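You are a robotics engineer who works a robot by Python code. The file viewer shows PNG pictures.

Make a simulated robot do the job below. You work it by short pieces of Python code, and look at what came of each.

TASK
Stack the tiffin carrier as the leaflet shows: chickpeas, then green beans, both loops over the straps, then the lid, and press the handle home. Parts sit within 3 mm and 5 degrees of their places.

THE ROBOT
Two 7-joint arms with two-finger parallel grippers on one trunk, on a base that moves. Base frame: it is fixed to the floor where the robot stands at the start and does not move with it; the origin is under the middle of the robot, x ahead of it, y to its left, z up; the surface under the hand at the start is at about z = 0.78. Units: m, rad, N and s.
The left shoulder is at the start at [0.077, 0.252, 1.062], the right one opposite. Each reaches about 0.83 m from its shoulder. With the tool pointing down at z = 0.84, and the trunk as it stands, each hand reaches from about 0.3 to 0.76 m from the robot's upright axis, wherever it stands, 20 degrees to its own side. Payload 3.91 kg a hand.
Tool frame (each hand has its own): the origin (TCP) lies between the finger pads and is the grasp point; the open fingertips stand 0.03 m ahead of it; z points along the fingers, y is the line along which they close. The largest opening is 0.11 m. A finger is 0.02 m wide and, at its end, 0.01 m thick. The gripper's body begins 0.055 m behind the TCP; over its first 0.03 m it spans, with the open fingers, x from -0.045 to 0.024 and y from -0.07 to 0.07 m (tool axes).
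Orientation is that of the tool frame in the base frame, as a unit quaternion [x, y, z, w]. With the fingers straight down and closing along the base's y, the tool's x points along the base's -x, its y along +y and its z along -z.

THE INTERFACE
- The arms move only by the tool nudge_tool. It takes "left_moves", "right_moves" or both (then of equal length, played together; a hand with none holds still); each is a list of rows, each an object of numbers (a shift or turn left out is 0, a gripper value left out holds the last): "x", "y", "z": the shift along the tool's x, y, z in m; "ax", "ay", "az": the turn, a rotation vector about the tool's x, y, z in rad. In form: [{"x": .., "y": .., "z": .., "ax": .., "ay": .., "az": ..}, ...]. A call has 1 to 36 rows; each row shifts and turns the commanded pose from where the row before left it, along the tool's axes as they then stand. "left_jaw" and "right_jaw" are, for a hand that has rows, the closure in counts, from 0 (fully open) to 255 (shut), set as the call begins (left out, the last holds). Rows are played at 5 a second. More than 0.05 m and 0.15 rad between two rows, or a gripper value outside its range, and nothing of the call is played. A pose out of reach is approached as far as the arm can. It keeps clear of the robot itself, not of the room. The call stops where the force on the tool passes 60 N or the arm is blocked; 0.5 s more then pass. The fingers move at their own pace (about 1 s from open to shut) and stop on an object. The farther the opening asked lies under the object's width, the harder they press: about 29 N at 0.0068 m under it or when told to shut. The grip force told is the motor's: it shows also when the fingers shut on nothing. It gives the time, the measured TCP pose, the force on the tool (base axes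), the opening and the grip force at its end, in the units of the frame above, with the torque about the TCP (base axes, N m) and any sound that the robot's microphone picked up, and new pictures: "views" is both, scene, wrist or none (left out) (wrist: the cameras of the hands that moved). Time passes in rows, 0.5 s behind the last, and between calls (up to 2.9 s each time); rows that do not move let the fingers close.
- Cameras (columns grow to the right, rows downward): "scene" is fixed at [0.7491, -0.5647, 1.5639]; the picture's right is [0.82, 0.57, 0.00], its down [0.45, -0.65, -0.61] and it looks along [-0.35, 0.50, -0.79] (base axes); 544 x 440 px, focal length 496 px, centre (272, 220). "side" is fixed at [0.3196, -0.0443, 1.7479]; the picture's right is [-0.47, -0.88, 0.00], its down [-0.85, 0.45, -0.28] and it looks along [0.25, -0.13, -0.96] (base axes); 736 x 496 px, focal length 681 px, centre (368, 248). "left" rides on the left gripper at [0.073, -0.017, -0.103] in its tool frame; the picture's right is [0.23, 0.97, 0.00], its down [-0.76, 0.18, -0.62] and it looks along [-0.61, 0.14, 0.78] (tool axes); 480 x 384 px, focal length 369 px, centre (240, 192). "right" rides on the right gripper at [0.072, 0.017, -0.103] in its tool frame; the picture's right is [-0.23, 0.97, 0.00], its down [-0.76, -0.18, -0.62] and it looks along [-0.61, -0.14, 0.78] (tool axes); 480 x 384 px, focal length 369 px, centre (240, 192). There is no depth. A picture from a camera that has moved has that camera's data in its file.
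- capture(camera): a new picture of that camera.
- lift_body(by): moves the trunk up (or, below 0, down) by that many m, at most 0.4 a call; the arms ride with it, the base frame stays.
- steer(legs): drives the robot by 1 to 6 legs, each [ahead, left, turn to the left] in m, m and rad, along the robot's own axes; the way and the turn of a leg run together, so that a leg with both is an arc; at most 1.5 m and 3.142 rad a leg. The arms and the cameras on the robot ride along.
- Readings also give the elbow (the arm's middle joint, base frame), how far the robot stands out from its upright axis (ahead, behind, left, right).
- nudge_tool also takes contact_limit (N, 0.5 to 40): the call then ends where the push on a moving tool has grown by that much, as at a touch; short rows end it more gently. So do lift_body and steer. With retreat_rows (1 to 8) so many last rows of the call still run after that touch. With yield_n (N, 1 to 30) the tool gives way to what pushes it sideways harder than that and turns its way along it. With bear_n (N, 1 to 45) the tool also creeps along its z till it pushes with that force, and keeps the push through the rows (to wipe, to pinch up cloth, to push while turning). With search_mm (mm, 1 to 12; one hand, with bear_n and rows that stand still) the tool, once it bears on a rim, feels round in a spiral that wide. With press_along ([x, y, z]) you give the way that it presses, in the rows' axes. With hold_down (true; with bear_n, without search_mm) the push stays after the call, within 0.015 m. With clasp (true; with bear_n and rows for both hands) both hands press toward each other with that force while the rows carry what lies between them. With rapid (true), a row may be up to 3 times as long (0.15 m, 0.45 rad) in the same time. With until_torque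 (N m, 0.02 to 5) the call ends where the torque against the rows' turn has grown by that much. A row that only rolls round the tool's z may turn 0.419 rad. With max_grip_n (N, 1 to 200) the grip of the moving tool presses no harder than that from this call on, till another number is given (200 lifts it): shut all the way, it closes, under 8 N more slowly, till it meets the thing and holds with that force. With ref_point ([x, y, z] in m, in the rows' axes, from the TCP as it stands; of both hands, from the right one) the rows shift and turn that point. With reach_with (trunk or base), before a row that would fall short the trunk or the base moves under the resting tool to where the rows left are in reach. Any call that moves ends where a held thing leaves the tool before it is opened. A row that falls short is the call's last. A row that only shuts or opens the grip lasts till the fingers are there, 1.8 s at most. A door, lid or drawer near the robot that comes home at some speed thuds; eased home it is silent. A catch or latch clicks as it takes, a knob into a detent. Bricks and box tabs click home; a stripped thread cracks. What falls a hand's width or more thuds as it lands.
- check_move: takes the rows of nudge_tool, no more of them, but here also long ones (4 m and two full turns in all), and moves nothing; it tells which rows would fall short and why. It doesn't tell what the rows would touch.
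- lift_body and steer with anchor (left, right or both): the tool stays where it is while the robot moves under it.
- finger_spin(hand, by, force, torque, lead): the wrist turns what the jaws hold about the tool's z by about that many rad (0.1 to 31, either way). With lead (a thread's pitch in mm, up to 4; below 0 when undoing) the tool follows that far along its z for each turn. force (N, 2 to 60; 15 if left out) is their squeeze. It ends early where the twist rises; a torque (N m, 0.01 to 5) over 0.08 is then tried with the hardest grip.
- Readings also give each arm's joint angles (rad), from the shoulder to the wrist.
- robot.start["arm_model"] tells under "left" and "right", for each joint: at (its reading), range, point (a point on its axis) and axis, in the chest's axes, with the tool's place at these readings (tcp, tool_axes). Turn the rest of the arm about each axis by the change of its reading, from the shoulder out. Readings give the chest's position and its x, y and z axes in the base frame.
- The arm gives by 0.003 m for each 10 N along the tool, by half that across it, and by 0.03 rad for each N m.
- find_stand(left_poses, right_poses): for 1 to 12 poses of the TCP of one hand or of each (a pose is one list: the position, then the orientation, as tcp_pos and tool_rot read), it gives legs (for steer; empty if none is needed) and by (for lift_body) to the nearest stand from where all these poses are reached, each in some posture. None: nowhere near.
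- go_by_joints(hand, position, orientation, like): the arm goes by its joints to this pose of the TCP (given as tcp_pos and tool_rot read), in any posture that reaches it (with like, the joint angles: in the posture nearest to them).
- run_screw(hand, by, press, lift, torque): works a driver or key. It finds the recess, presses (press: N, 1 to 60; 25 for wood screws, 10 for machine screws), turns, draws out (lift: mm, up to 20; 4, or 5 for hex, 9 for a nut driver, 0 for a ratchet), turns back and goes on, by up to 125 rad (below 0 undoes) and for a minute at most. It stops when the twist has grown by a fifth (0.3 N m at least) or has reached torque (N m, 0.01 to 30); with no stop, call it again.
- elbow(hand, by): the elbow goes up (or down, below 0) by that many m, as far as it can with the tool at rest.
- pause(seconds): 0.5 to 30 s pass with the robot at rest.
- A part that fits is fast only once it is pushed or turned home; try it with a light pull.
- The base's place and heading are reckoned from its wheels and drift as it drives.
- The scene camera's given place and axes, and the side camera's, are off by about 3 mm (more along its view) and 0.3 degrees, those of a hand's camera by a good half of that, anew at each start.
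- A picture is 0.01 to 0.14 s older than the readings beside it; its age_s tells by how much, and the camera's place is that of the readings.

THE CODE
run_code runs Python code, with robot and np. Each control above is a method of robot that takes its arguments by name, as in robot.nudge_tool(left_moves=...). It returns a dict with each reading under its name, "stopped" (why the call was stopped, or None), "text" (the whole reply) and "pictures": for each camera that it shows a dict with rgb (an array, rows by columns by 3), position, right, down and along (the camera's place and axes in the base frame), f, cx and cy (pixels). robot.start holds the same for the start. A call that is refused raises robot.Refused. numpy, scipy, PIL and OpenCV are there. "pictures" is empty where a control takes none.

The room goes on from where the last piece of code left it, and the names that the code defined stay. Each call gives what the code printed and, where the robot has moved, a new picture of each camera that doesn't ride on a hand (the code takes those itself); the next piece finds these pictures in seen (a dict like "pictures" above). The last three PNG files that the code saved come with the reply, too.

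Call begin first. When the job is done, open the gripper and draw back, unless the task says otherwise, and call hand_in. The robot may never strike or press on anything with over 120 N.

Request:
begin()

```text
The code runs in /workdir/runs/start0.
time_s: 0.0
left_tcp_pos: [0.4294, 0.0528, 1.0524]
left_tool_rot: [-0.001, 1.0, 0.0, 0.0]
left_force: [0.0, 0.3, -0.1]
left_moment: [0.02, 0.01, 0.01]
left_gripper_width: 0.11
left_gripper_force: 0.1
left_joint angles: [2.388, 0.367, -1.311, 1.81, -1.244, 1.845, -1.621]
left_elbow: [0.3907, 0.3455, 1.1494]
right_tcp_pos: [0.3655, -0.2298, 1.1042]
right_tool_rot: [0.0, 1.0, 0.0, 0.0]
right_force: [-0.4, -0.9, 0.1]
right_moment: [0.01, 0.03, 0.01]
right_gripper_width: 0.1098
right_gripper_force: 0.1
right_joint angles: [2.466, 0.885, -1.155, 2.098, -1.002, 2.011, -1.752]
right_elbow: [0.2943, -0.4889, 1.1478]
trunk travel left (down, up): [-0.325, 0.189]
robot x, y, heading: [-0.0031, -0.0024, -0.006]
stands out: [0.48, 0.311, 0.408, 0.565]
chest position: [0.0595, -0.0002, 1.0744]
chest axes: [[0.8457, 0.0, -0.5337], [0.0, 1.0, 0.0], [0.5337, 0.0, 0.8457]]
at 0 s; pictures: scene, side
```

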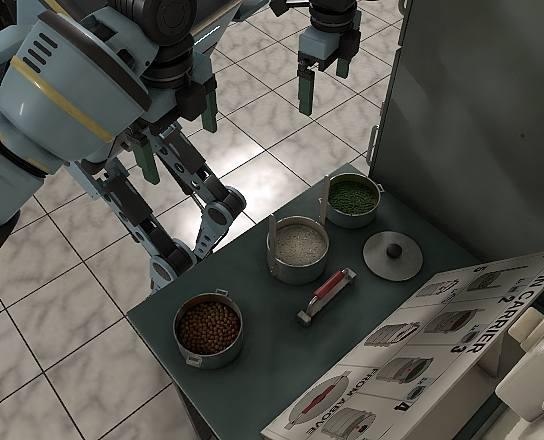

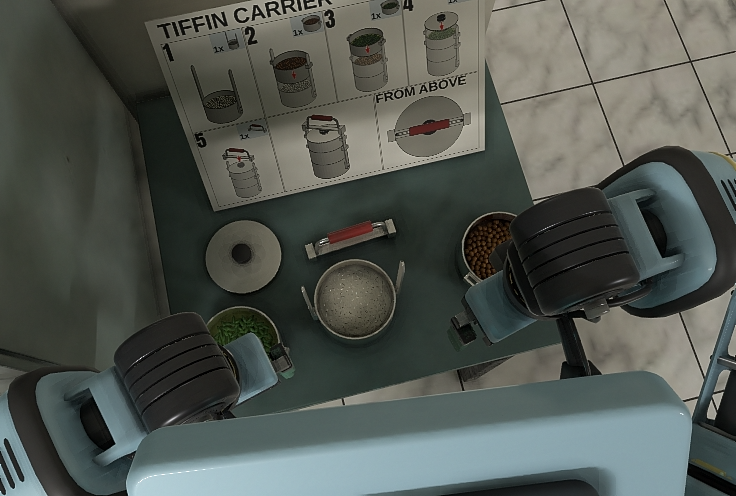

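```python
from PIL import Image
import cv2, json
print(robot.start.keys())
print(robot.start['arm_model'])
def save(p,name,scale=1,crop=None):
    im=Image.fromarray(p['rgb'] if isinstance(p,dict) else p)
    if crop: im=im.crop(crop)
    if scale!=1: im=im.resize((int(im.width*scale),int(im.height*scale)),Image.LANCZOS)
    im.save(name)
S=robot.start['pictures']
save(S['side'],'a.png',4,(140,0,500,220))
L=robot.capture(camera='left'); R=robot.capture(camera='right')
print(L['text'])
print({k:v for k,v in L['pictures']['left'].items() if k!='rgb'})
save(L['pictures']['left'],'l.png',2); save(R['pictures']['right'],'r.png',2)
```

```text
dict_keys(['stopped', 'text', 'time_s', 'left_tcp_pos', 'left_tool_rot', 'left_force', 'left_moment', 'left_gripper_width', 'left_gripper_force', 'left_joint angles', 'left_elbow', 'right_tcp_pos', 'right_tool_rot', 'right_force', 'right_moment', 'right_gripper_width', 'right_gripper_force', 'right_joint angles', 'right_elbow', 'trunk travel left (down, up)', 'robot x, y, heading', 'stands out', 'chest position', 'chest axes', 'pictures', 'arm_model'])
{'left': {'at': [2.38813, 0.36722, -1.31074, 1.81078, -1.24529, 1.84464, -1.62089], 'range': [[-1.15192, 2.96706], [-0.40143, 2.56563], [-2.56563, 2.56563], [0.03491, 2.51327], [-2.86234, 2.86234], [-2.00713, 2.00713], [-3.00197, 3.00197]], 'point': [[0.02, 0.182, 0.0], [0.02, 0.252, 0.0], [0.0838, 0.2878, 0.068], [0.234, 0.3444, 0.2394], [0.2428, 0.2539, 0.2874], [0.2212, 0.0531, 0.3406], [0.2506, 0.0531, 0.2941]], 'axis': [[0.0, -1.0, 0.0], [-0.7294, 0.0, 0.6841], [-0.6385, -0.359, -0.6808], [0.768, -0.24, -0.5938], [0.1034, 0.9614, -0.2549], [0.8445, 0.0505, 0.5332], [-0.5339, 0.0002, 0.8456]], 'slides': [False, False, False, False, False, False, False], 'tcp': [0.3226, 0.053, 0.18], 'tool_axes':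 [[-0.8456, -0.0004, -0.5339], [-0.0002, 1.0, -0.0004], [0.5339, -0.0002, -0.8456]]}, 'right': {'at': [2.46702, 0.88488, -1.15558, 2.09841, -1.00234, 2.00992, -1.75144], 'range': [[-1.15192, 2.96706], [-0.40143, 2.56563], [-2.56563, 2.56563], [0.03491, 2.51327], [-2.86234, 2.86234], [-2.00713, 2.00713], [-3.00197, 3.00197]], 'point': [[0.02, -0.182, 0.0], [0.02, -0.252, 0.0], [0.0595, -0.3293, 0.0494], [0.1555, -0.4921, 0.1888], [0.1589, -0.4159, 0.2576], [0.1403, -0.2299, 0.3509], [0.1696, -0.2299, 0.3044]], 'axis': [[0.0, -1.0, 0.0], [0.7809, 0.0, -0.6246], [0.3956, -0.7738, 0.4946], [-0.9095, -0.2555, 0.3278], [-0.0892, 0.8903, 0.4465], [-0.8317, 0.18, -0.5252], [0.5339, -0.0001, -0.8456]], 'slides': [False, False, False, False, False, False, False], 'tcp': [0.2417, -0.2299, 0.1902], 'tool_axes': [[-0.8456, 0.0003, -0.5339], [0.0003, 1.0, 0.0001], [0.5339, -0.0001, -0.8456]]}}
taken
{'position': array([0.3571, 0.0361, 1.1565]), 'right': array([-2.273e-01,  9.739e-01, -7.000e-04]), 'down': array([0.7622, 0.1782, 0.6223]), 'along': array([ 0.6062,  0.1409, -0.7827]), 'f': 368.8, 'cx': 240.0, 'cy': 192.0, 'age_s': 0.045}
at 0 s; pictures: a.png, l.png, r.png
```

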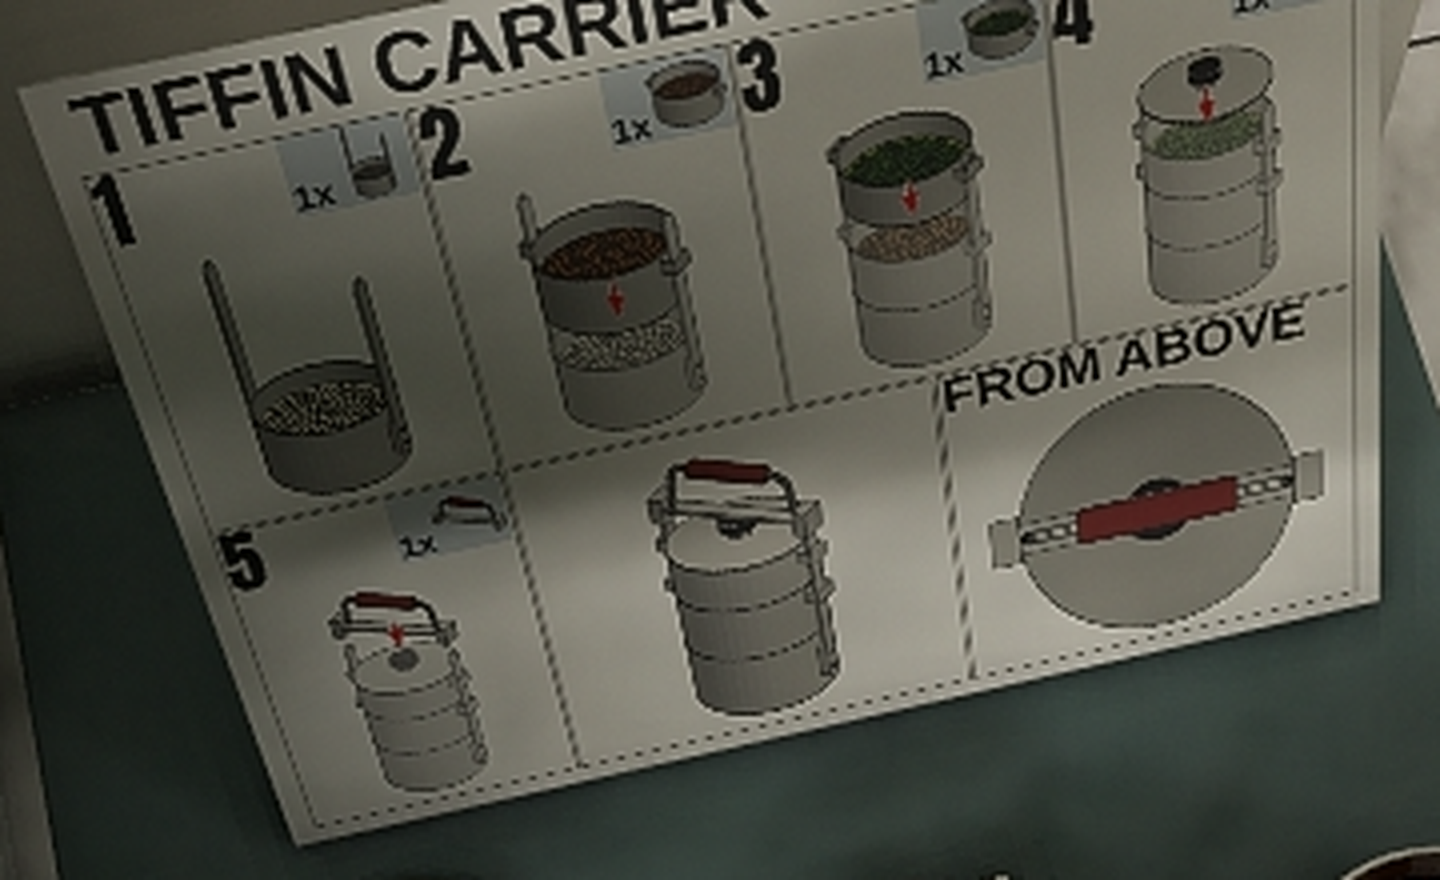

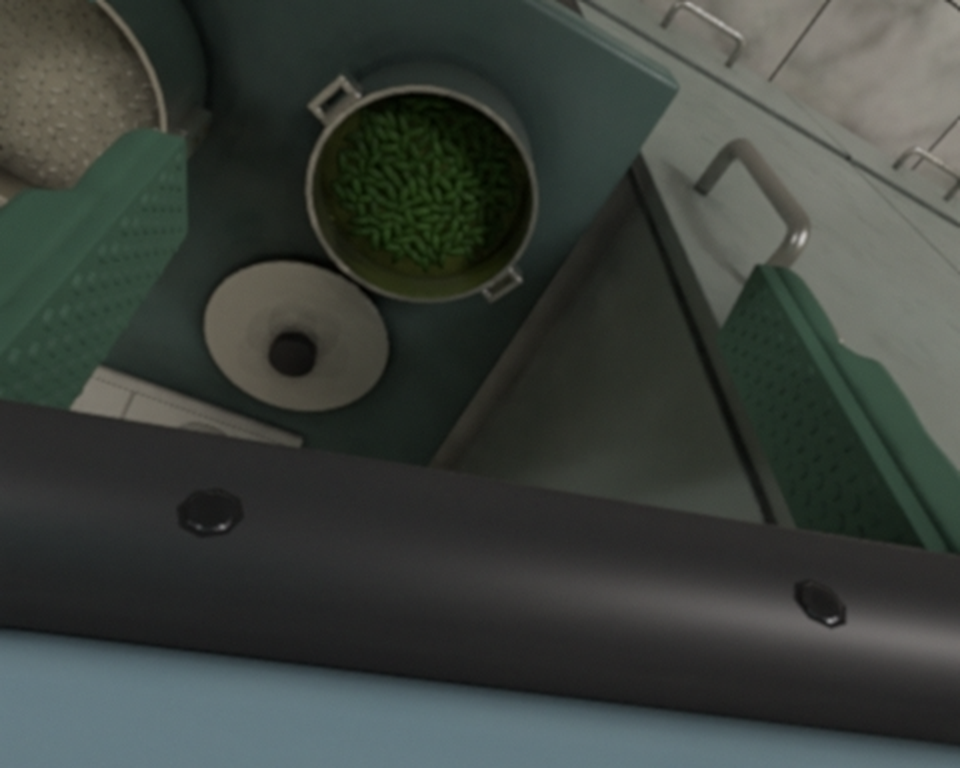

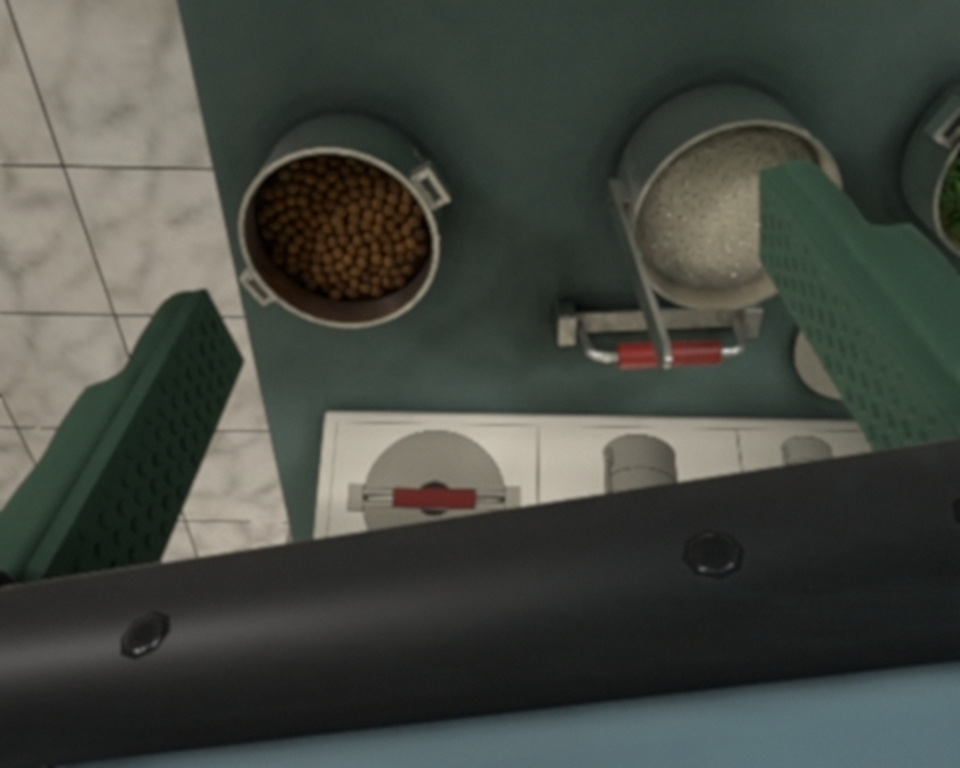

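```python
save(S['scene'],'a.png',4,(150,150,450,390))
save(S['side'],'b.png',4,(190,190,540,370))
from scipy.spatial.transform import Rotation as Rot
from scipy.optimize import least_squares
def ray(p,u,v):
    d=np.array(p['along'])+np.array(p['right'])*(u-p['cx'])/p['f']+np.array(p['down'])*(v-p['cy'])/p['f']
    return np.array(p['position']),d/np.linalg.norm(d)
def atz(p,u,v,z):
    o,d=ray(p,u,v); return o+d*(z-o[2])/d[2]
def proj(p,X):
    X=np.atleast_2d(X)-np.array(p['position'])
    zz=X@np.array(p['along'])
    return np.stack([p['cx']+p['f']*(X@np.array(p['right']))/zz,p['cy']+p['f']*(X@np.array(p['down']))/zz],-1)
def tri(obs):
    A=np.zeros((3,3));b=np.zeros(3)
    for p,u,v in obs:
        o,d=ray(p,u,v);M=np.eye(3)-np.outer(d,d);A+=M;b+=M@o
    X=np.linalg.solve(A,b)
    return X,[np.round(proj(p,X)[0]-[u,v],1) for p,u,v in obs]
np.set_printoptions(precision=4,suppress=True,linewidth=150)
L0=L['pictures']['left'];R0=R['pictures']['right']
for k in S: print(k,{a:b for a,b in S[k].items() if a!='rgb'})
```

```text
scene {'position': array([ 0.7491, -0.5647,  1.5639]), 'right': array([0.8208, 0.5712, 0.    ]), 'down': array([ 0.453 , -0.651 , -0.6091]), 'along': array([-0.3479,  0.5   , -0.7931]), 'f': 496.0, 'cx': 272.0, 'cy': 220.0, 'age_s': 0.089}
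right {'position': array([ 0.2933, -0.2126,  1.2086]), 'right': array([0.2277, 0.9737, 0.0003]), 'down': array([ 0.762 , -0.1784,  0.6225]), 'along': array([ 0.6062, -0.1415, -0.7826]), 'f': 368.8, 'cx': 240.0, 'cy': 192.0, 'age_s': 0.022}
left {'position': array([0.3571, 0.0361, 1.1565]), 'right': array([-0.2273,  0.9739, -0.0007]), 'down': array([0.7622, 0.1782, 0.6223]), 'along': array([ 0.6062,  0.1409, -0.7827]), 'f': 368.8, 'cx': 240.0, 'cy': 192.0, 'age_s': 0.045}
side {'position': array([ 0.3196, -0.0443,  1.7479]), 'right': array([-0.4703, -0.8825,  0.    ]), 'down': array([-0.8476,  0.4517, -0.2784]), 'along': array([ 0.2457, -0.131 , -0.9605]), 'f': 681.4, 'cx': 368.0, 'cy': 248.0, 'age_s': 0.125}
at 0 s; pictures: a.png, b.png
```

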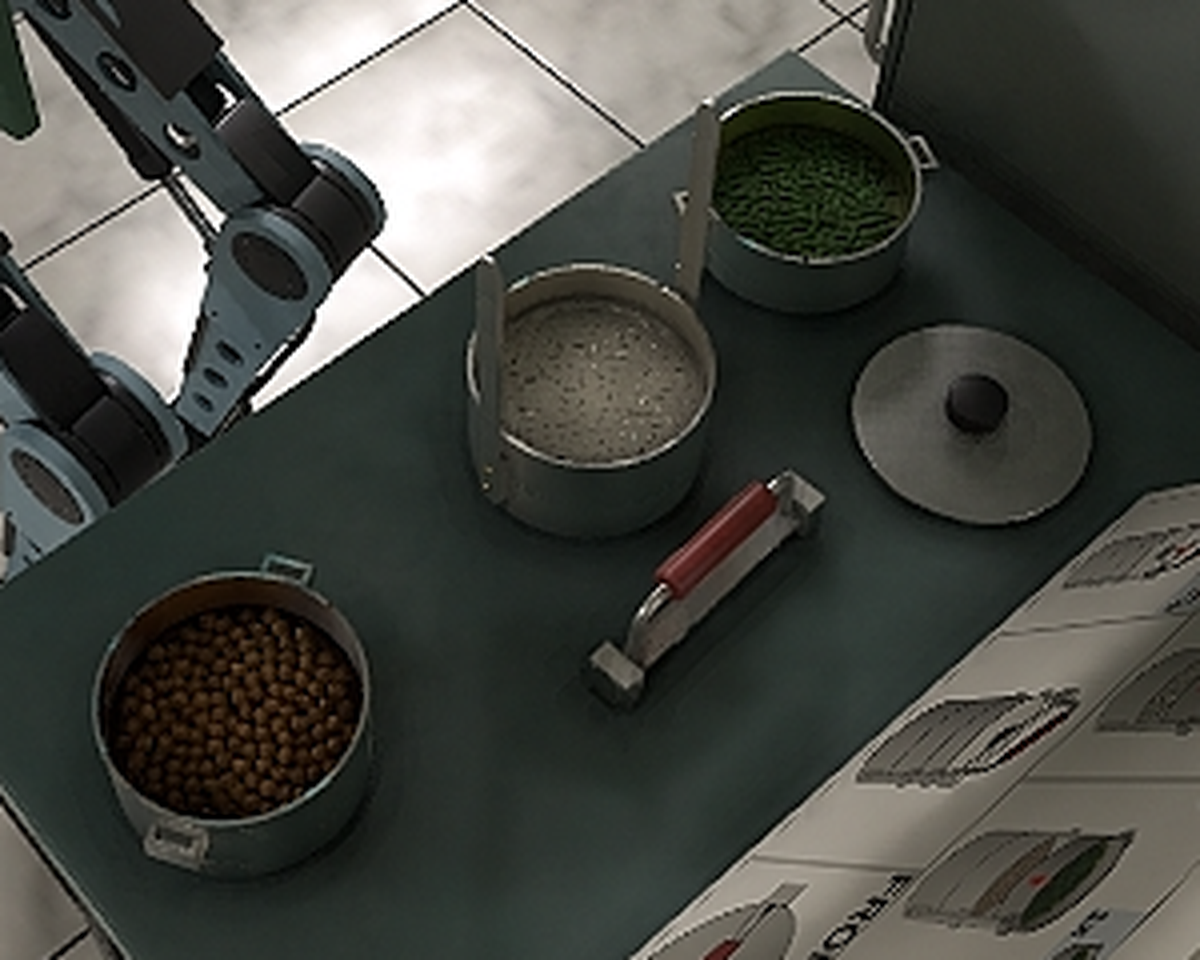

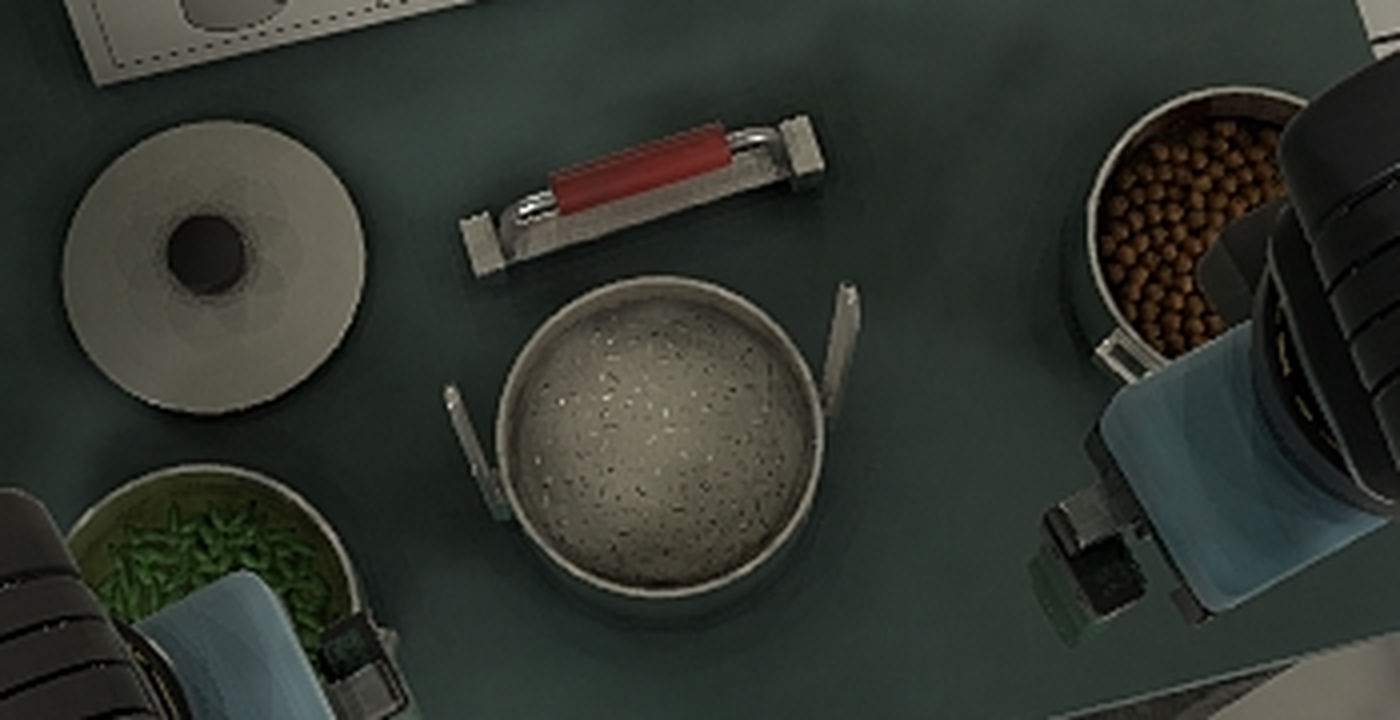

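```python
sc=lambda x,y:(S['scene'],150+x/4,150+y/4)
sd=lambda x,y:(S['side'],190+x/4,190+y/4)
l0=lambda x,y:(L0,x/2,y/2)
r0=lambda x,y:(R0,x/2,y/2)
print('strapR',tri([sc(487,258),sd(848,287),r0(668,363)]))
print('strapL',tri([sc(706,103),sd(450,388)]))
print('knob',tri([sc(977,398),sd(206,253),l0(292,355)]))
print('lid c',tri([sc(972,424),sd(214,267),l0(296,335)]))
print('sockR',tri([sc(615,665),sd(803,145),r0(567,330)]))
print('sockL',tri([sc(802,492),sd(483,243)]))
print('redR',tri([sc(668,585),sd(727,145),r0(619,355)]))
print('redL',tri([sc(766,494),sd(556,194),r0(721,352)]))
print('base rim c',tri([sc(592,365),sd(660,437),r0(738,214)]))
print('chick c',tri([sc(232,697),r0(339,238)]))
print('chick loop1',tri([sc(288,568),r0(431,186),sd(1124,356)]))
print('chick loop2',tri([sc(177,842),r0(257,288)]))
print('bean c',tri([sc(812,177),l0(422,193)]))
print('bean loop1',tri([sc(922,152),l0(502,286)]))
print('bean loop2',tri([sc(688,203),l0(335,100)]))
print('table corner',tri([sc(790,52),l0(676,85)]))
```

```text
strapR (array([ 0.4837, -0.1796,  0.97  ]), [array([ 1.7, -0.5]), array([1.7, 0.1]), array([-0.5, -1. ])])
strapL (array([ 0.5108, -0.0622,  0.9684]), [array([ 1.7, -0.3]), array([2.2, 1. ])])
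knob (array([ 0.6395, -0.0112,  0.8003]), [array([-0.4,  0.2]), array([2.2, 0. ]), array([2.5, 2.1])])
lid c (array([ 0.6404, -0.0116,  0.7795]), [array([-0.9,  0.3]), array([ 2.6, -0.3]), array([3.4, 2.8])])
sockR (array([ 0.576 , -0.2195,  0.8007]), [array([ 0.8, -0.5]), array([ 0.6, -0.7]), array([-0.4, -1. ])])
sockL (array([ 0.5979, -0.099 ,  0.797 ]), [array([ 0.3, -0. ]), array([0.3, 0.1])])
redR (array([ 0.5809, -0.19  ,  0.8313]), [array([ 0.6, -0.6]), array([ 0.3, -0.9]), array([-0.4, -1.1])])
redL (array([ 0.5926, -0.1281,  0.832 ]), [array([ 0.8, -0.8]), array([ 0.3, -0.6]), array([-1. , -1.1])])
base rim c (array([ 0.4965, -0.1183,  0.8384]), [array([ 0.6, -0.6]), array([-0.1,  0.1]), array([-1.7, -0.3])])
chick c (array([ 0.4643, -0.3344,  0.8319]), [array([ 0.2, -0.1]), array([-0.3, -0.1])])
chick loop1 (array([ 0.4468, -0.275 ,  0.8315]), [array([ 0.7, -0. ]), array([ 0.4, -0. ]), array([1. , 0.2])])
chick loop2 (array([ 0.4848, -0.3931,  0.831 ]), [array([ 0.1, -0. ]), array([-0., -0.])])
bean c (array([0.5139, 0.0456, 0.8179]), [array([-2.2,  0.7]), array([2.3, 4.2])])
bean loop1 (array([0.553 , 0.0942, 0.8178]), [array([-0.5,  0.3]), array([0.6, 0.9])])
bean loop2 (array([ 0.4753, -0.0025,  0.8207]), [array([-0.5,  0.1]), array([0.6, 1.1])])
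table corner (array([0.4466, 0.1594, 0.7708]), [array([-0.7,  0.3]), array([0.8, 1.6])])
at 0 s; pictures: none, as the robot has not moved
```

```python
st=dict(robot.start)
def upd(r):
    for k,v in r.items():
        if k not in('pictures','text'): st[k]=v
    return r
def pose(h): return np.array(st[h+'_tcp_pos'],float),Rot.from_quat(st[h+'_tool_rot'])
DOWN=Rot.from_quat([0,1,0,0])
def Rz(deg): return Rot.from_euler('z',deg,degrees=True)
def down(yaw=0): return Rz(yaw)*DOWN
def rows_between(p0,R0_,p1,R1,step=0.03,astep=0.1,n=None):
    rv=(R0_.inv()*R1).as_rotvec()
    if n is None: n=max(1,int(np.ceil(max(np.linalg.norm(p1-p0)/step,np.linalg.norm(rv)/astep))))
    rows=[];Rc=R0_
    for i in range(n):
        d=Rc.inv().apply((p1-p0)/n)
        rows.append(dict(x=float(d[0]),y=float(d[1]),z=float(d[2]),ax=float(rv[0]/n),ay=float(rv[1]/n),az=float(rv[2]/n)))
        Rc=Rc*Rot.from_rotvec(rv/n)
    return rows
def show(h,r=None):
    p,Rr=pose(h)
    e=(Rr*DOWN.inv()).as_euler('ZYX',degrees=True)
    print(h,'pos',p,'yaw/pitch/roll',np.round(e,2),'F',st[h+'_force'],'M',st[h+'_moment'],'w',st[h+'_gripper_width'],'g',st[h+'_gripper_force'],'elb',st[h+'_elbow'],'stop',st.get('stopped'))
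def goto(h,p1,R1=None,step=0.03,astep=0.1,jaw=None,quiet=False,tail=0,**kw):
    p0,R0_=pose(h)
    if R1 is None: R1=R0_
    rows=rows_between(p0,R0_,np.array(p1,float),R1,step,astep)+[{'x':0.0}]*tail
    r=None
    while rows:
        a={h+'_moves':rows[:36]};rows=rows[36:]
        if jaw is not None:a[h+'_jaw']=jaw
        r=upd(robot.nudge_tool(**a,**kw))
        if r['stopped']:
            print('STOPPED',r['stopped']);break
    if not quiet: show(h)
    return r
def check(h,p1,R1):
    p0,R0_=pose(h)
    rows=rows_between(p0,R0_,np.array(p1,float),R1,0.05,0.15)
    r=robot.check_move(**{h+'_moves':rows}); print(r['text'])
PICS={}
def snap(cam,name):
    r=robot.capture(camera=cam); p=dict(r['pictures'][cam]); p['cam']=cam
    if cam in('left','right'):
        p['tcp'],p['R']=pose(cam)
    PICS[name]=p; return p
PICS['L0']=dict(L0,cam='left',tcp=pose('left')[0],R=pose('left')[1])
PICS['R0']=dict(R0,cam='right',tcp=pose('right')[0],R=pose('right')[1])
r=goto('left',[0.36,0.16,1.08],down(0))
print(r['text'])
r=goto('right',[0.44,-0.33,0.93],down(0))
print(r['text'])
p=snap('right','R1');save(p,'r.png',2.5)
```

```text
left pos [0.3585 0.1637 1.0787] yaw/pitch/roll [ 0.11  0.   -0.11] F [-0.3, -0.4, -0.7] M [0.01, -0.01, 0.02] w 0.11 g 0.1 elb [0.3169, 0.4557, 1.1773] stop None
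time_s: 1.5
left_tcp_pos: [0.3585, 0.1637, 1.0787]
left_tool_rot: [-0.001, 1.0, -0.001, 0.0]
left_force: [-0.3, -0.4, -0.7]
left_moment: [0.01, -0.01, 0.02]
left_gripper_width: 0.11
left_gripper_force: 0.1
left_joint angles: [2.55, 0.742, -1.323, 2.14, -1.011, 1.824, -1.63]
left_elbow: [0.3169, 0.4557, 1.1773]
right_tcp_pos: [0.3653, -0.2298, 1.1042]
right_tool_rot: [0.0, 1.0, 0.0, 0.0]
right_force: [-0.4, 1.0, 0.2]
right_moment: [0.01, 0.01, -0.02]
right_gripper_width: 0.1098
right_gripper_force: 0.0
right_joint angles: [2.466, 0.885, -1.155, 2.1, -1.002, 2.009, -1.752]
right_elbow: [0.2943, -0.4889, 1.1478]
left joints allow a turn about the tool's z of: [1.396, -4.712]
trunk travel left (down, up): [-0.325, 0.189]
robot x, y, heading: [-0.0031, -0.0024, -0.006]
stands out: [0.412, 0.312, 0.526, 0.565]
chest position: [0.0594, -0.0001, 1.0746]
chest axes: [[0.8459, -0.0001, -0.5334], [0.0001, 1.0, 0.0], [0.5334, 0.0, 0.8459]]
right pos [ 0.4391 -0.3304  0.933 ] yaw/pitch/roll [0. 0. 0.] F [0.1, -0.7, 0.6] M [-0.03, 0.05, 0.01] w 0.1098 g 0.0 elb [0.2285, -0.5504, 1.0744] stop None
time_s: 3.6
left_tcp_pos: [0.3585, 0.1642, 1.0789]
left_tool_rot: [-0.001, 1.0, 0.0, 0.0]
left_force: [0.0, 0.6, -0.8]
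left_moment: [0.03, -0.01, 0.02]
left_gripper_width: 0.11
left_gripper_force: 0.1
left_joint angles: [2.557, 0.74, -1.319, 2.135, -1.005, 1.829, -1.63]
left_elbow: [0.3154, 0.4566, 1.1744]
right_tcp_pos: [0.4391, -0.3304, 0.933]
right_tool_rot: [0.0, 1.0, 0.0, 0.0]
right_force: [0.1, -0.7, 0.6]
right_moment: [-0.03, 0.05, 0.01]
right_gripper_width: 0.1098
right_gripper_force: 0.0
right_joint angles: [2.206, 1.19, -1.45, 2.08, -1.456, 1.719, -2.241]
right_elbow: [0.2285, -0.5504, 1.0744]
right joints allow a turn about the tool's z of: [5.236, -0.698]
trunk travel left (down, up): [-0.325, 0.189]
robot x, y, heading: [-0.0031, -0.0024, -0.006]
stands out: [0.492, 0.312, 0.525, 0.619]
chest position: [0.061, -0.0005, 1.0719]
chest axes: [[0.8445, -0.0001, -0.5356], [0.0, 1.0, -0.0001], [0.5356, 0.0001, 0.8445]]
at 4 s; pictures: scene, side, r.png
```

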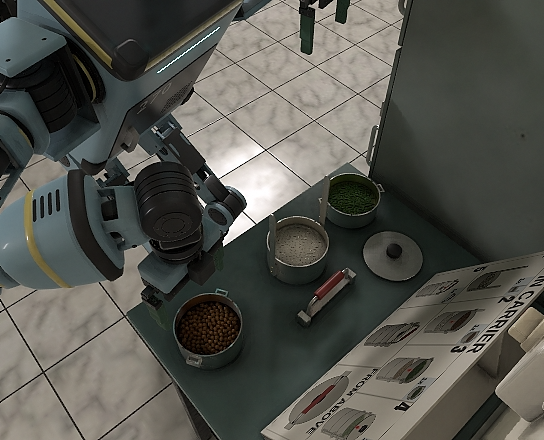

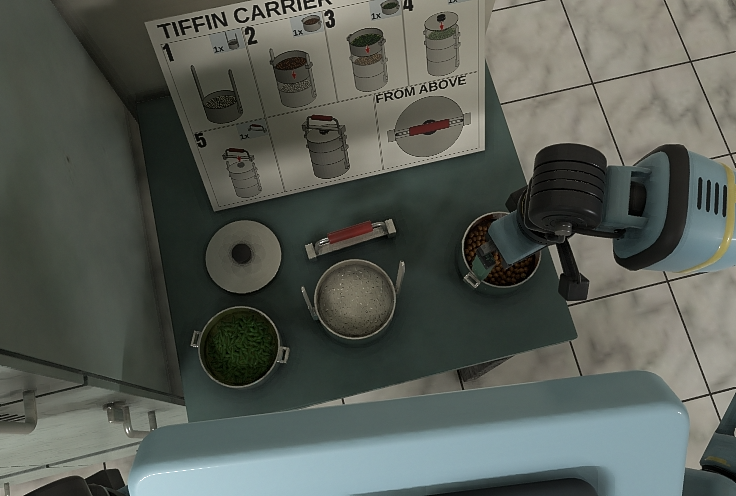

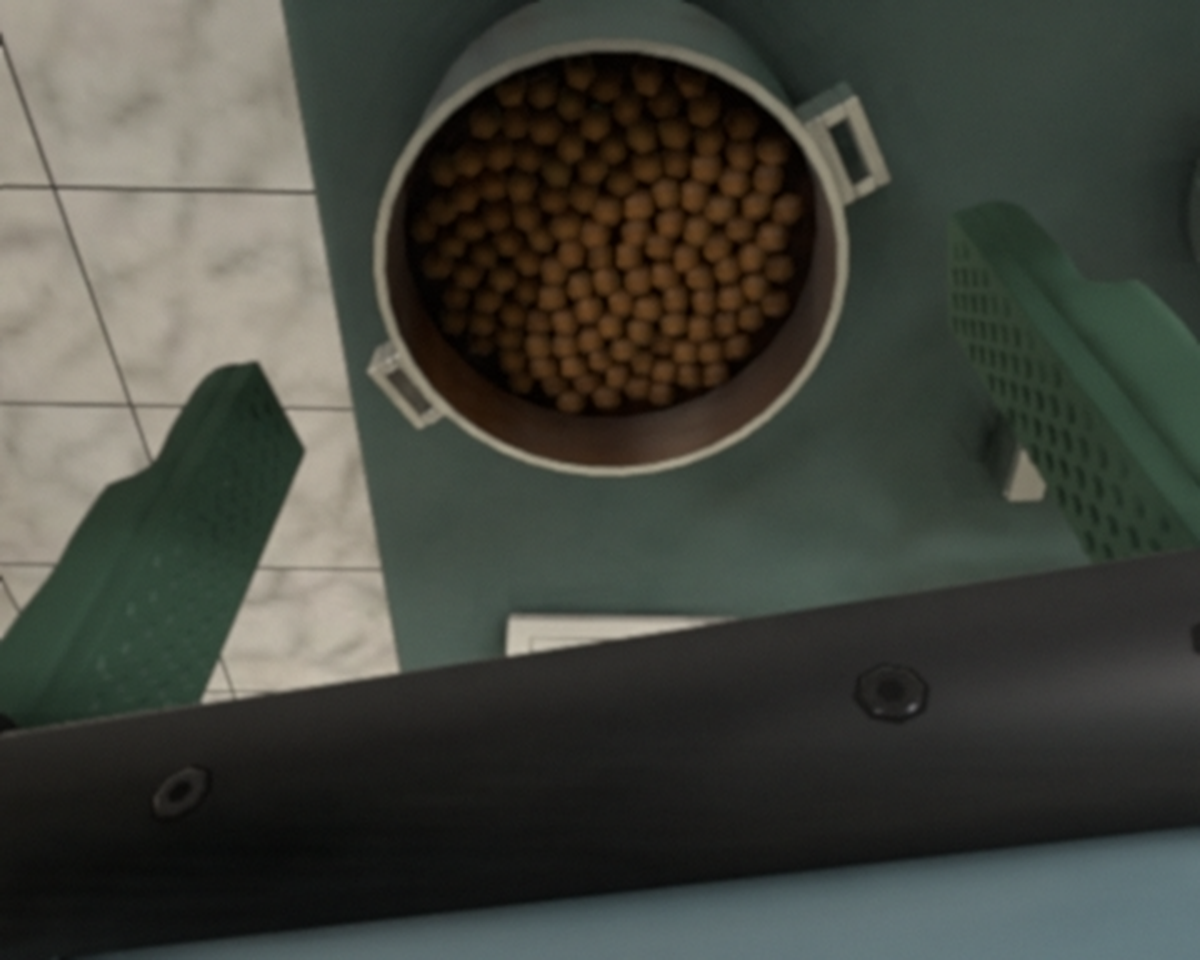

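```python
goto('right',[0.46,-0.325,0.96],down(-72),astep=0.14)
p=snap('right','R2');save(p,'a.png',2)
goto('right',[0.47,-0.33,0.96],down(-140),astep=0.14)
p=snap('right','R3');save(p,'b.png',2)
goto('right',[0.47,-0.33,1.04],down(-103),astep=0.14)
goto('right',[0.49,-0.16,1.04],down(-103),astep=0.14)
p=snap('right','R4');save(p,'c.png',2)
```

```text
right pos [ 0.4617 -0.324   0.9573] yaw/pitch/roll [-72.43   0.12  -0.23] F [0.6, -0.3, -0.1] M [-0.02, 0.0, -0.02] w 0.1098 g 0.0 elb [0.2493, -0.538, 1.0872] stop None
right pos [ 0.4705 -0.3309  0.96  ] yaw/pitch/roll [-139.5     0.03    0.25] F [-0.3, 1.0, -0.3] M [0.0, 0.02, 0.03] w 0.1098 g 0.1 elb [0.2462, -0.5388, 1.0946] stop None
right pos [ 0.4684 -0.3287  1.0414] yaw/pitch/roll [-102.91    0.04    0.32] F [0.2, 0.5, 0.0] M [0.02, -0.03, 0.01] w 0.1098 g 0.1 elb [0.2577, -0.5262, 1.1184] stop None
right pos [ 0.4922 -0.1646  1.0367] yaw/pitch/roll [-103.23   -0.13   -0.39] F [0.4, 0.2, 0.9] M [-0.02, -0.03, -0.01] w 0.1098 g 0.1 elb [0.3448, -0.4223, 1.1497] stop None
at 11 s; pictures: scene, side, a.png, b.png, c.png
```

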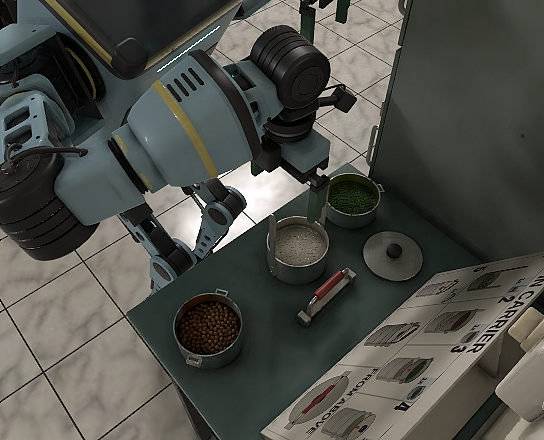

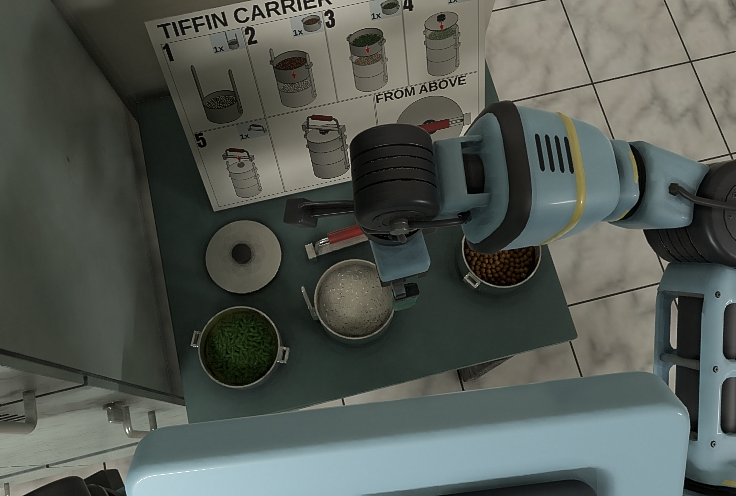

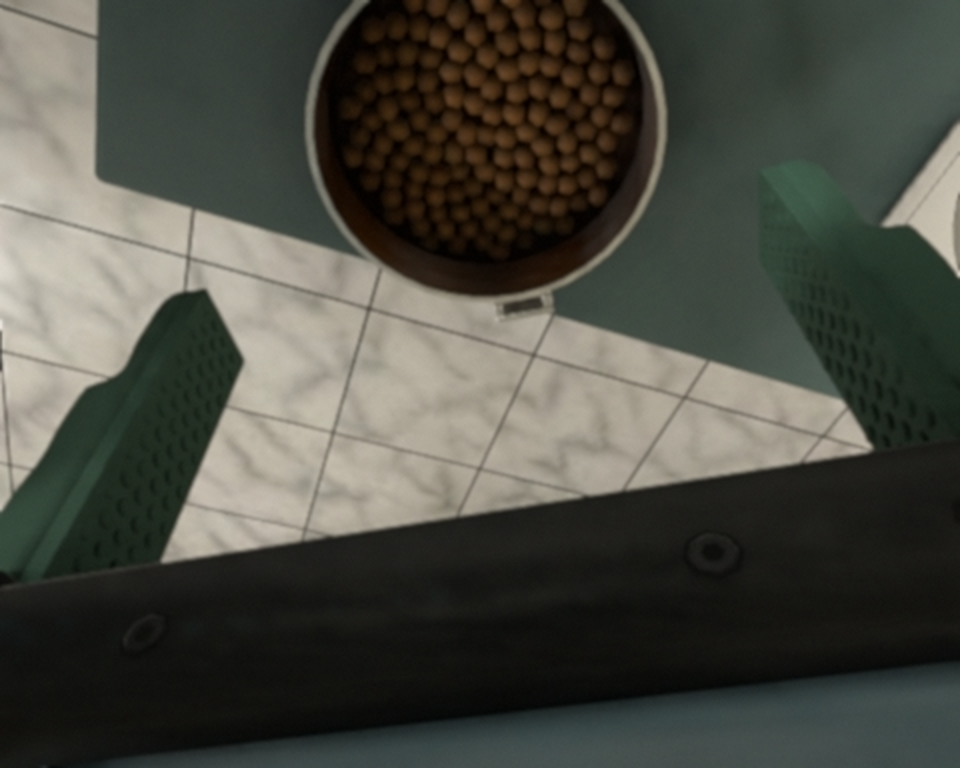

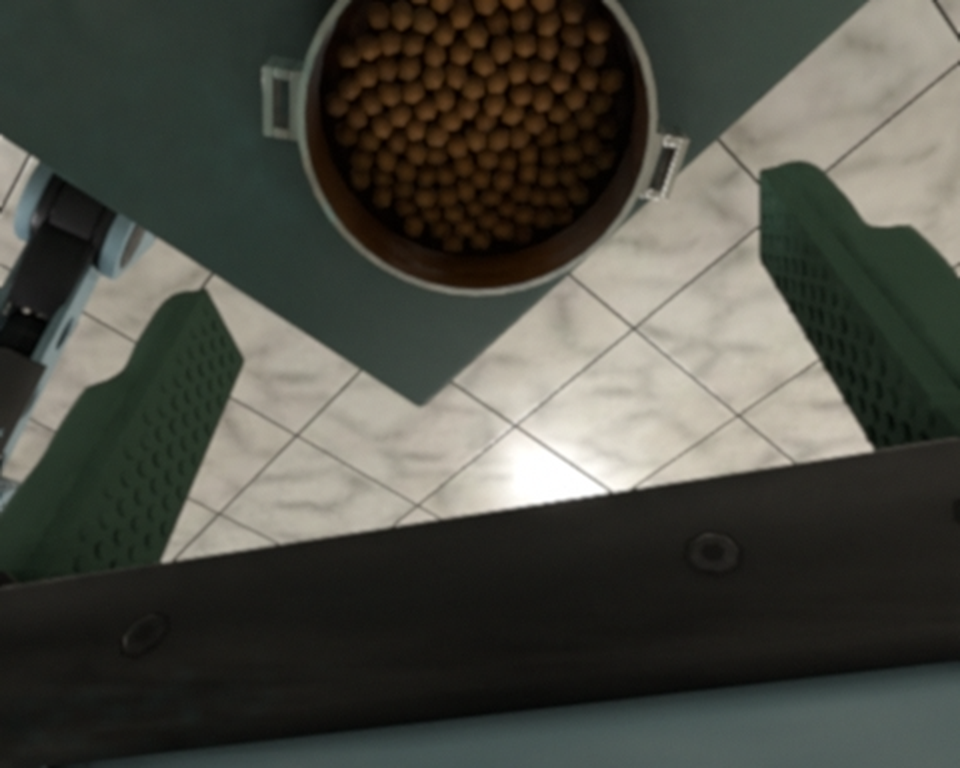

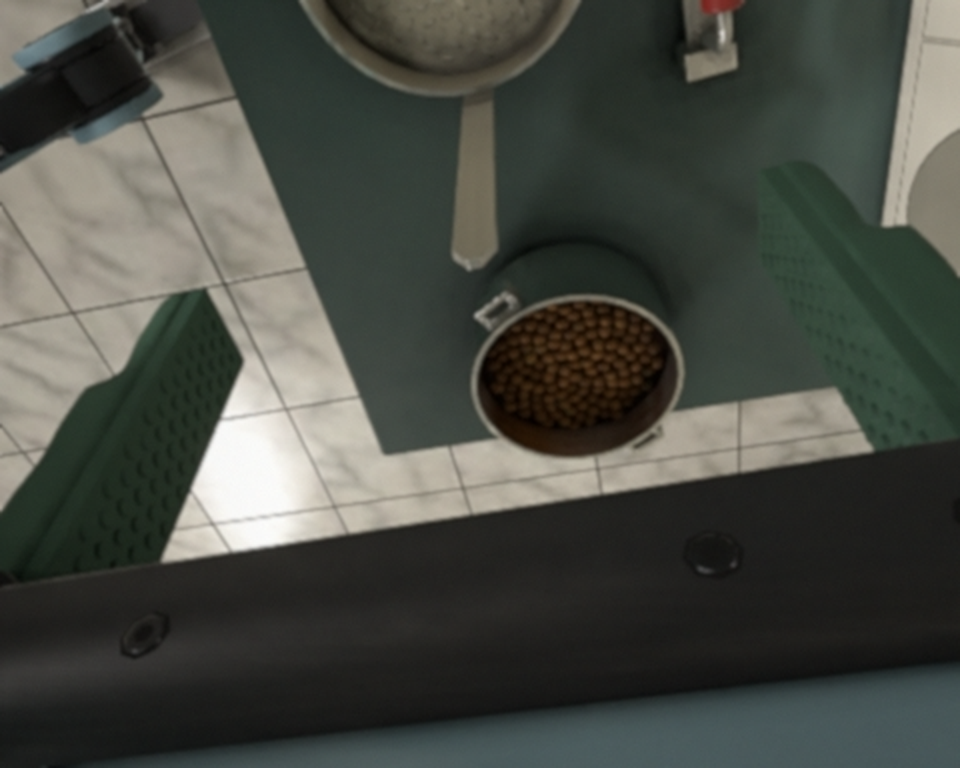

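```python
r=robot.capture(camera='right');print(r.keys())
print(r['pictures']['right']['position'],PICS['R4']['position'])
r=upd(robot.pause(seconds=0.5));show('right');show('left')
r=robot.capture(camera='right');print(r['pictures']['right']['position'])
for n in ['R0','R1','R2','R3','R4']:
    p=PICS[n]
    print(n,p['R'].inv().apply(p['position']-p['tcp']),p['R'].inv().apply(p['along']),p['R'].inv().apply(p['right']),p['age_s'])
p=r['pictures']['right'];t,Rr=pose('right')
print(Rr.inv().apply(p['position']-t),Rr.inv().apply(p['along']),Rr.inv().apply(p['right']))
```

```text
dict_keys(['stopped', 'text', 'taken', 'pictures'])
[ 0.5243 -0.0973  1.1419] [ 0.5243 -0.0973  1.1419]
right pos [ 0.4921 -0.165   1.0368] yaw/pitch/roll [-103.24    0.14   -0.18] F [0.1, -0.6, -0.9] M [0.01, -0.02, 0.0] w 0.1098 g 0.1 elb [0.3497, -0.4244, 1.1489] stop None
left pos [0.3586 0.164  1.0789] yaw/pitch/roll [0.11 0.   0.  ] F [0.2, -0.4, -0.3] M [-0.01, -0.04, 0.05] w 0.11 g 0.1 elb [0.3181, 0.4539, 1.1743] stop None
[ 0.5246 -0.0972  1.1418]
R0 [ 0.0722  0.0172 -0.1044] [-0.6062 -0.1415  0.7826] [-0.2277  0.9737 -0.0003] 0.022
R1 [ 0.0723  0.0174 -0.1051] [-0.6063 -0.1416  0.7825] [-0.2273  0.9738  0.0001] 0.029
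R2 [ 0.0713  0.0161 -0.1052] [-0.6068 -0.1404  0.7823] [-0.2258  0.9742 -0.0002] 0.024
R3 [ 0.0726  0.0162 -0.1045] [-0.607  -0.1397  0.7824] [-0.2263  0.9741 -0.0016] 0.029
R4 [ 0.0726  0.0151 -0.1055] [-0.6057 -0.1405  0.7831] [-0.2261  0.9741 -0.0001] 0.021
[ 0.0737  0.0158 -0.1049] [-0.6075 -0.1429  0.7813] [-0.2272  0.9738  0.0015]
at 12 s; pictures: scene, side
```

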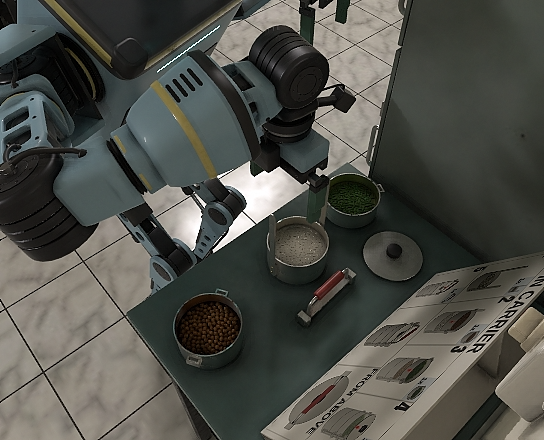

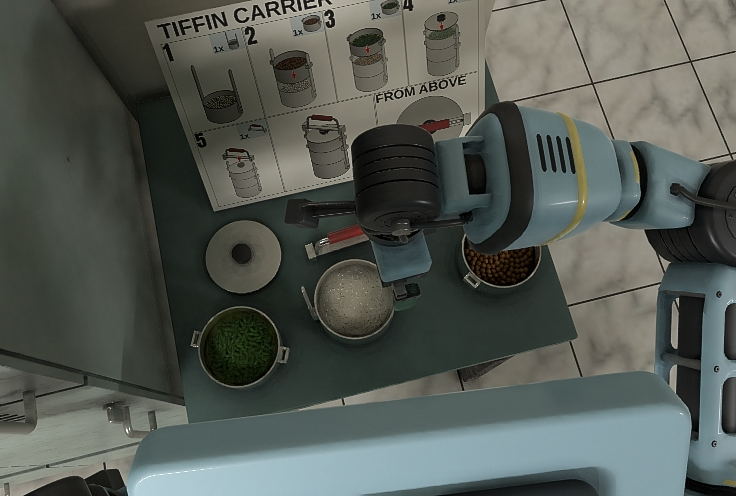

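```python
goto('right',[0.505,-0.07,1.03],down(-103),tail=2)
p=snap('right','R5');save(p,'a.png',2)
goto('right',[0.53,-0.11,1.03],down(-175),astep=0.14,tail=2)
p=snap('right','R6');save(p,'b.png',2)
goto('right',[0.44,-0.11,1.03],down(-13),astep=0.14,tail=2)
p=snap('right','R7');save(p,'c.png',2)
```

```text
right pos [ 0.5039 -0.0675  1.0342] yaw/pitch/roll [-103.24    0.05   -0.25] F [-0.6, -0.3, -0.4] M [0.03, 0.01, 0.01] w 0.1098 g 0.1 elb [0.3825, -0.3444, 1.161] stop None
right pos [ 0.5307 -0.1064  1.0282] yaw/pitch/roll [-174.5     0.22    0.24] F [-0.2, -0.3, 0.2] M [0.01, -0.01, -0.03] w 0.1098 g 0.1 elb [0.3733, -0.3658, 1.1706] stop None
right pos [ 0.4398 -0.1134  1.0298] yaw/pitch/roll [-13.09   0.19  -0.37] F [0.2, 0.3, -0.3] M [0.01, -0.01, 0.01] w 0.1098 g 0.1 elb [0.363, -0.4, 1.1581] stop None
at 20 s; pictures: scene, side, a.png, b.png, c.png
```

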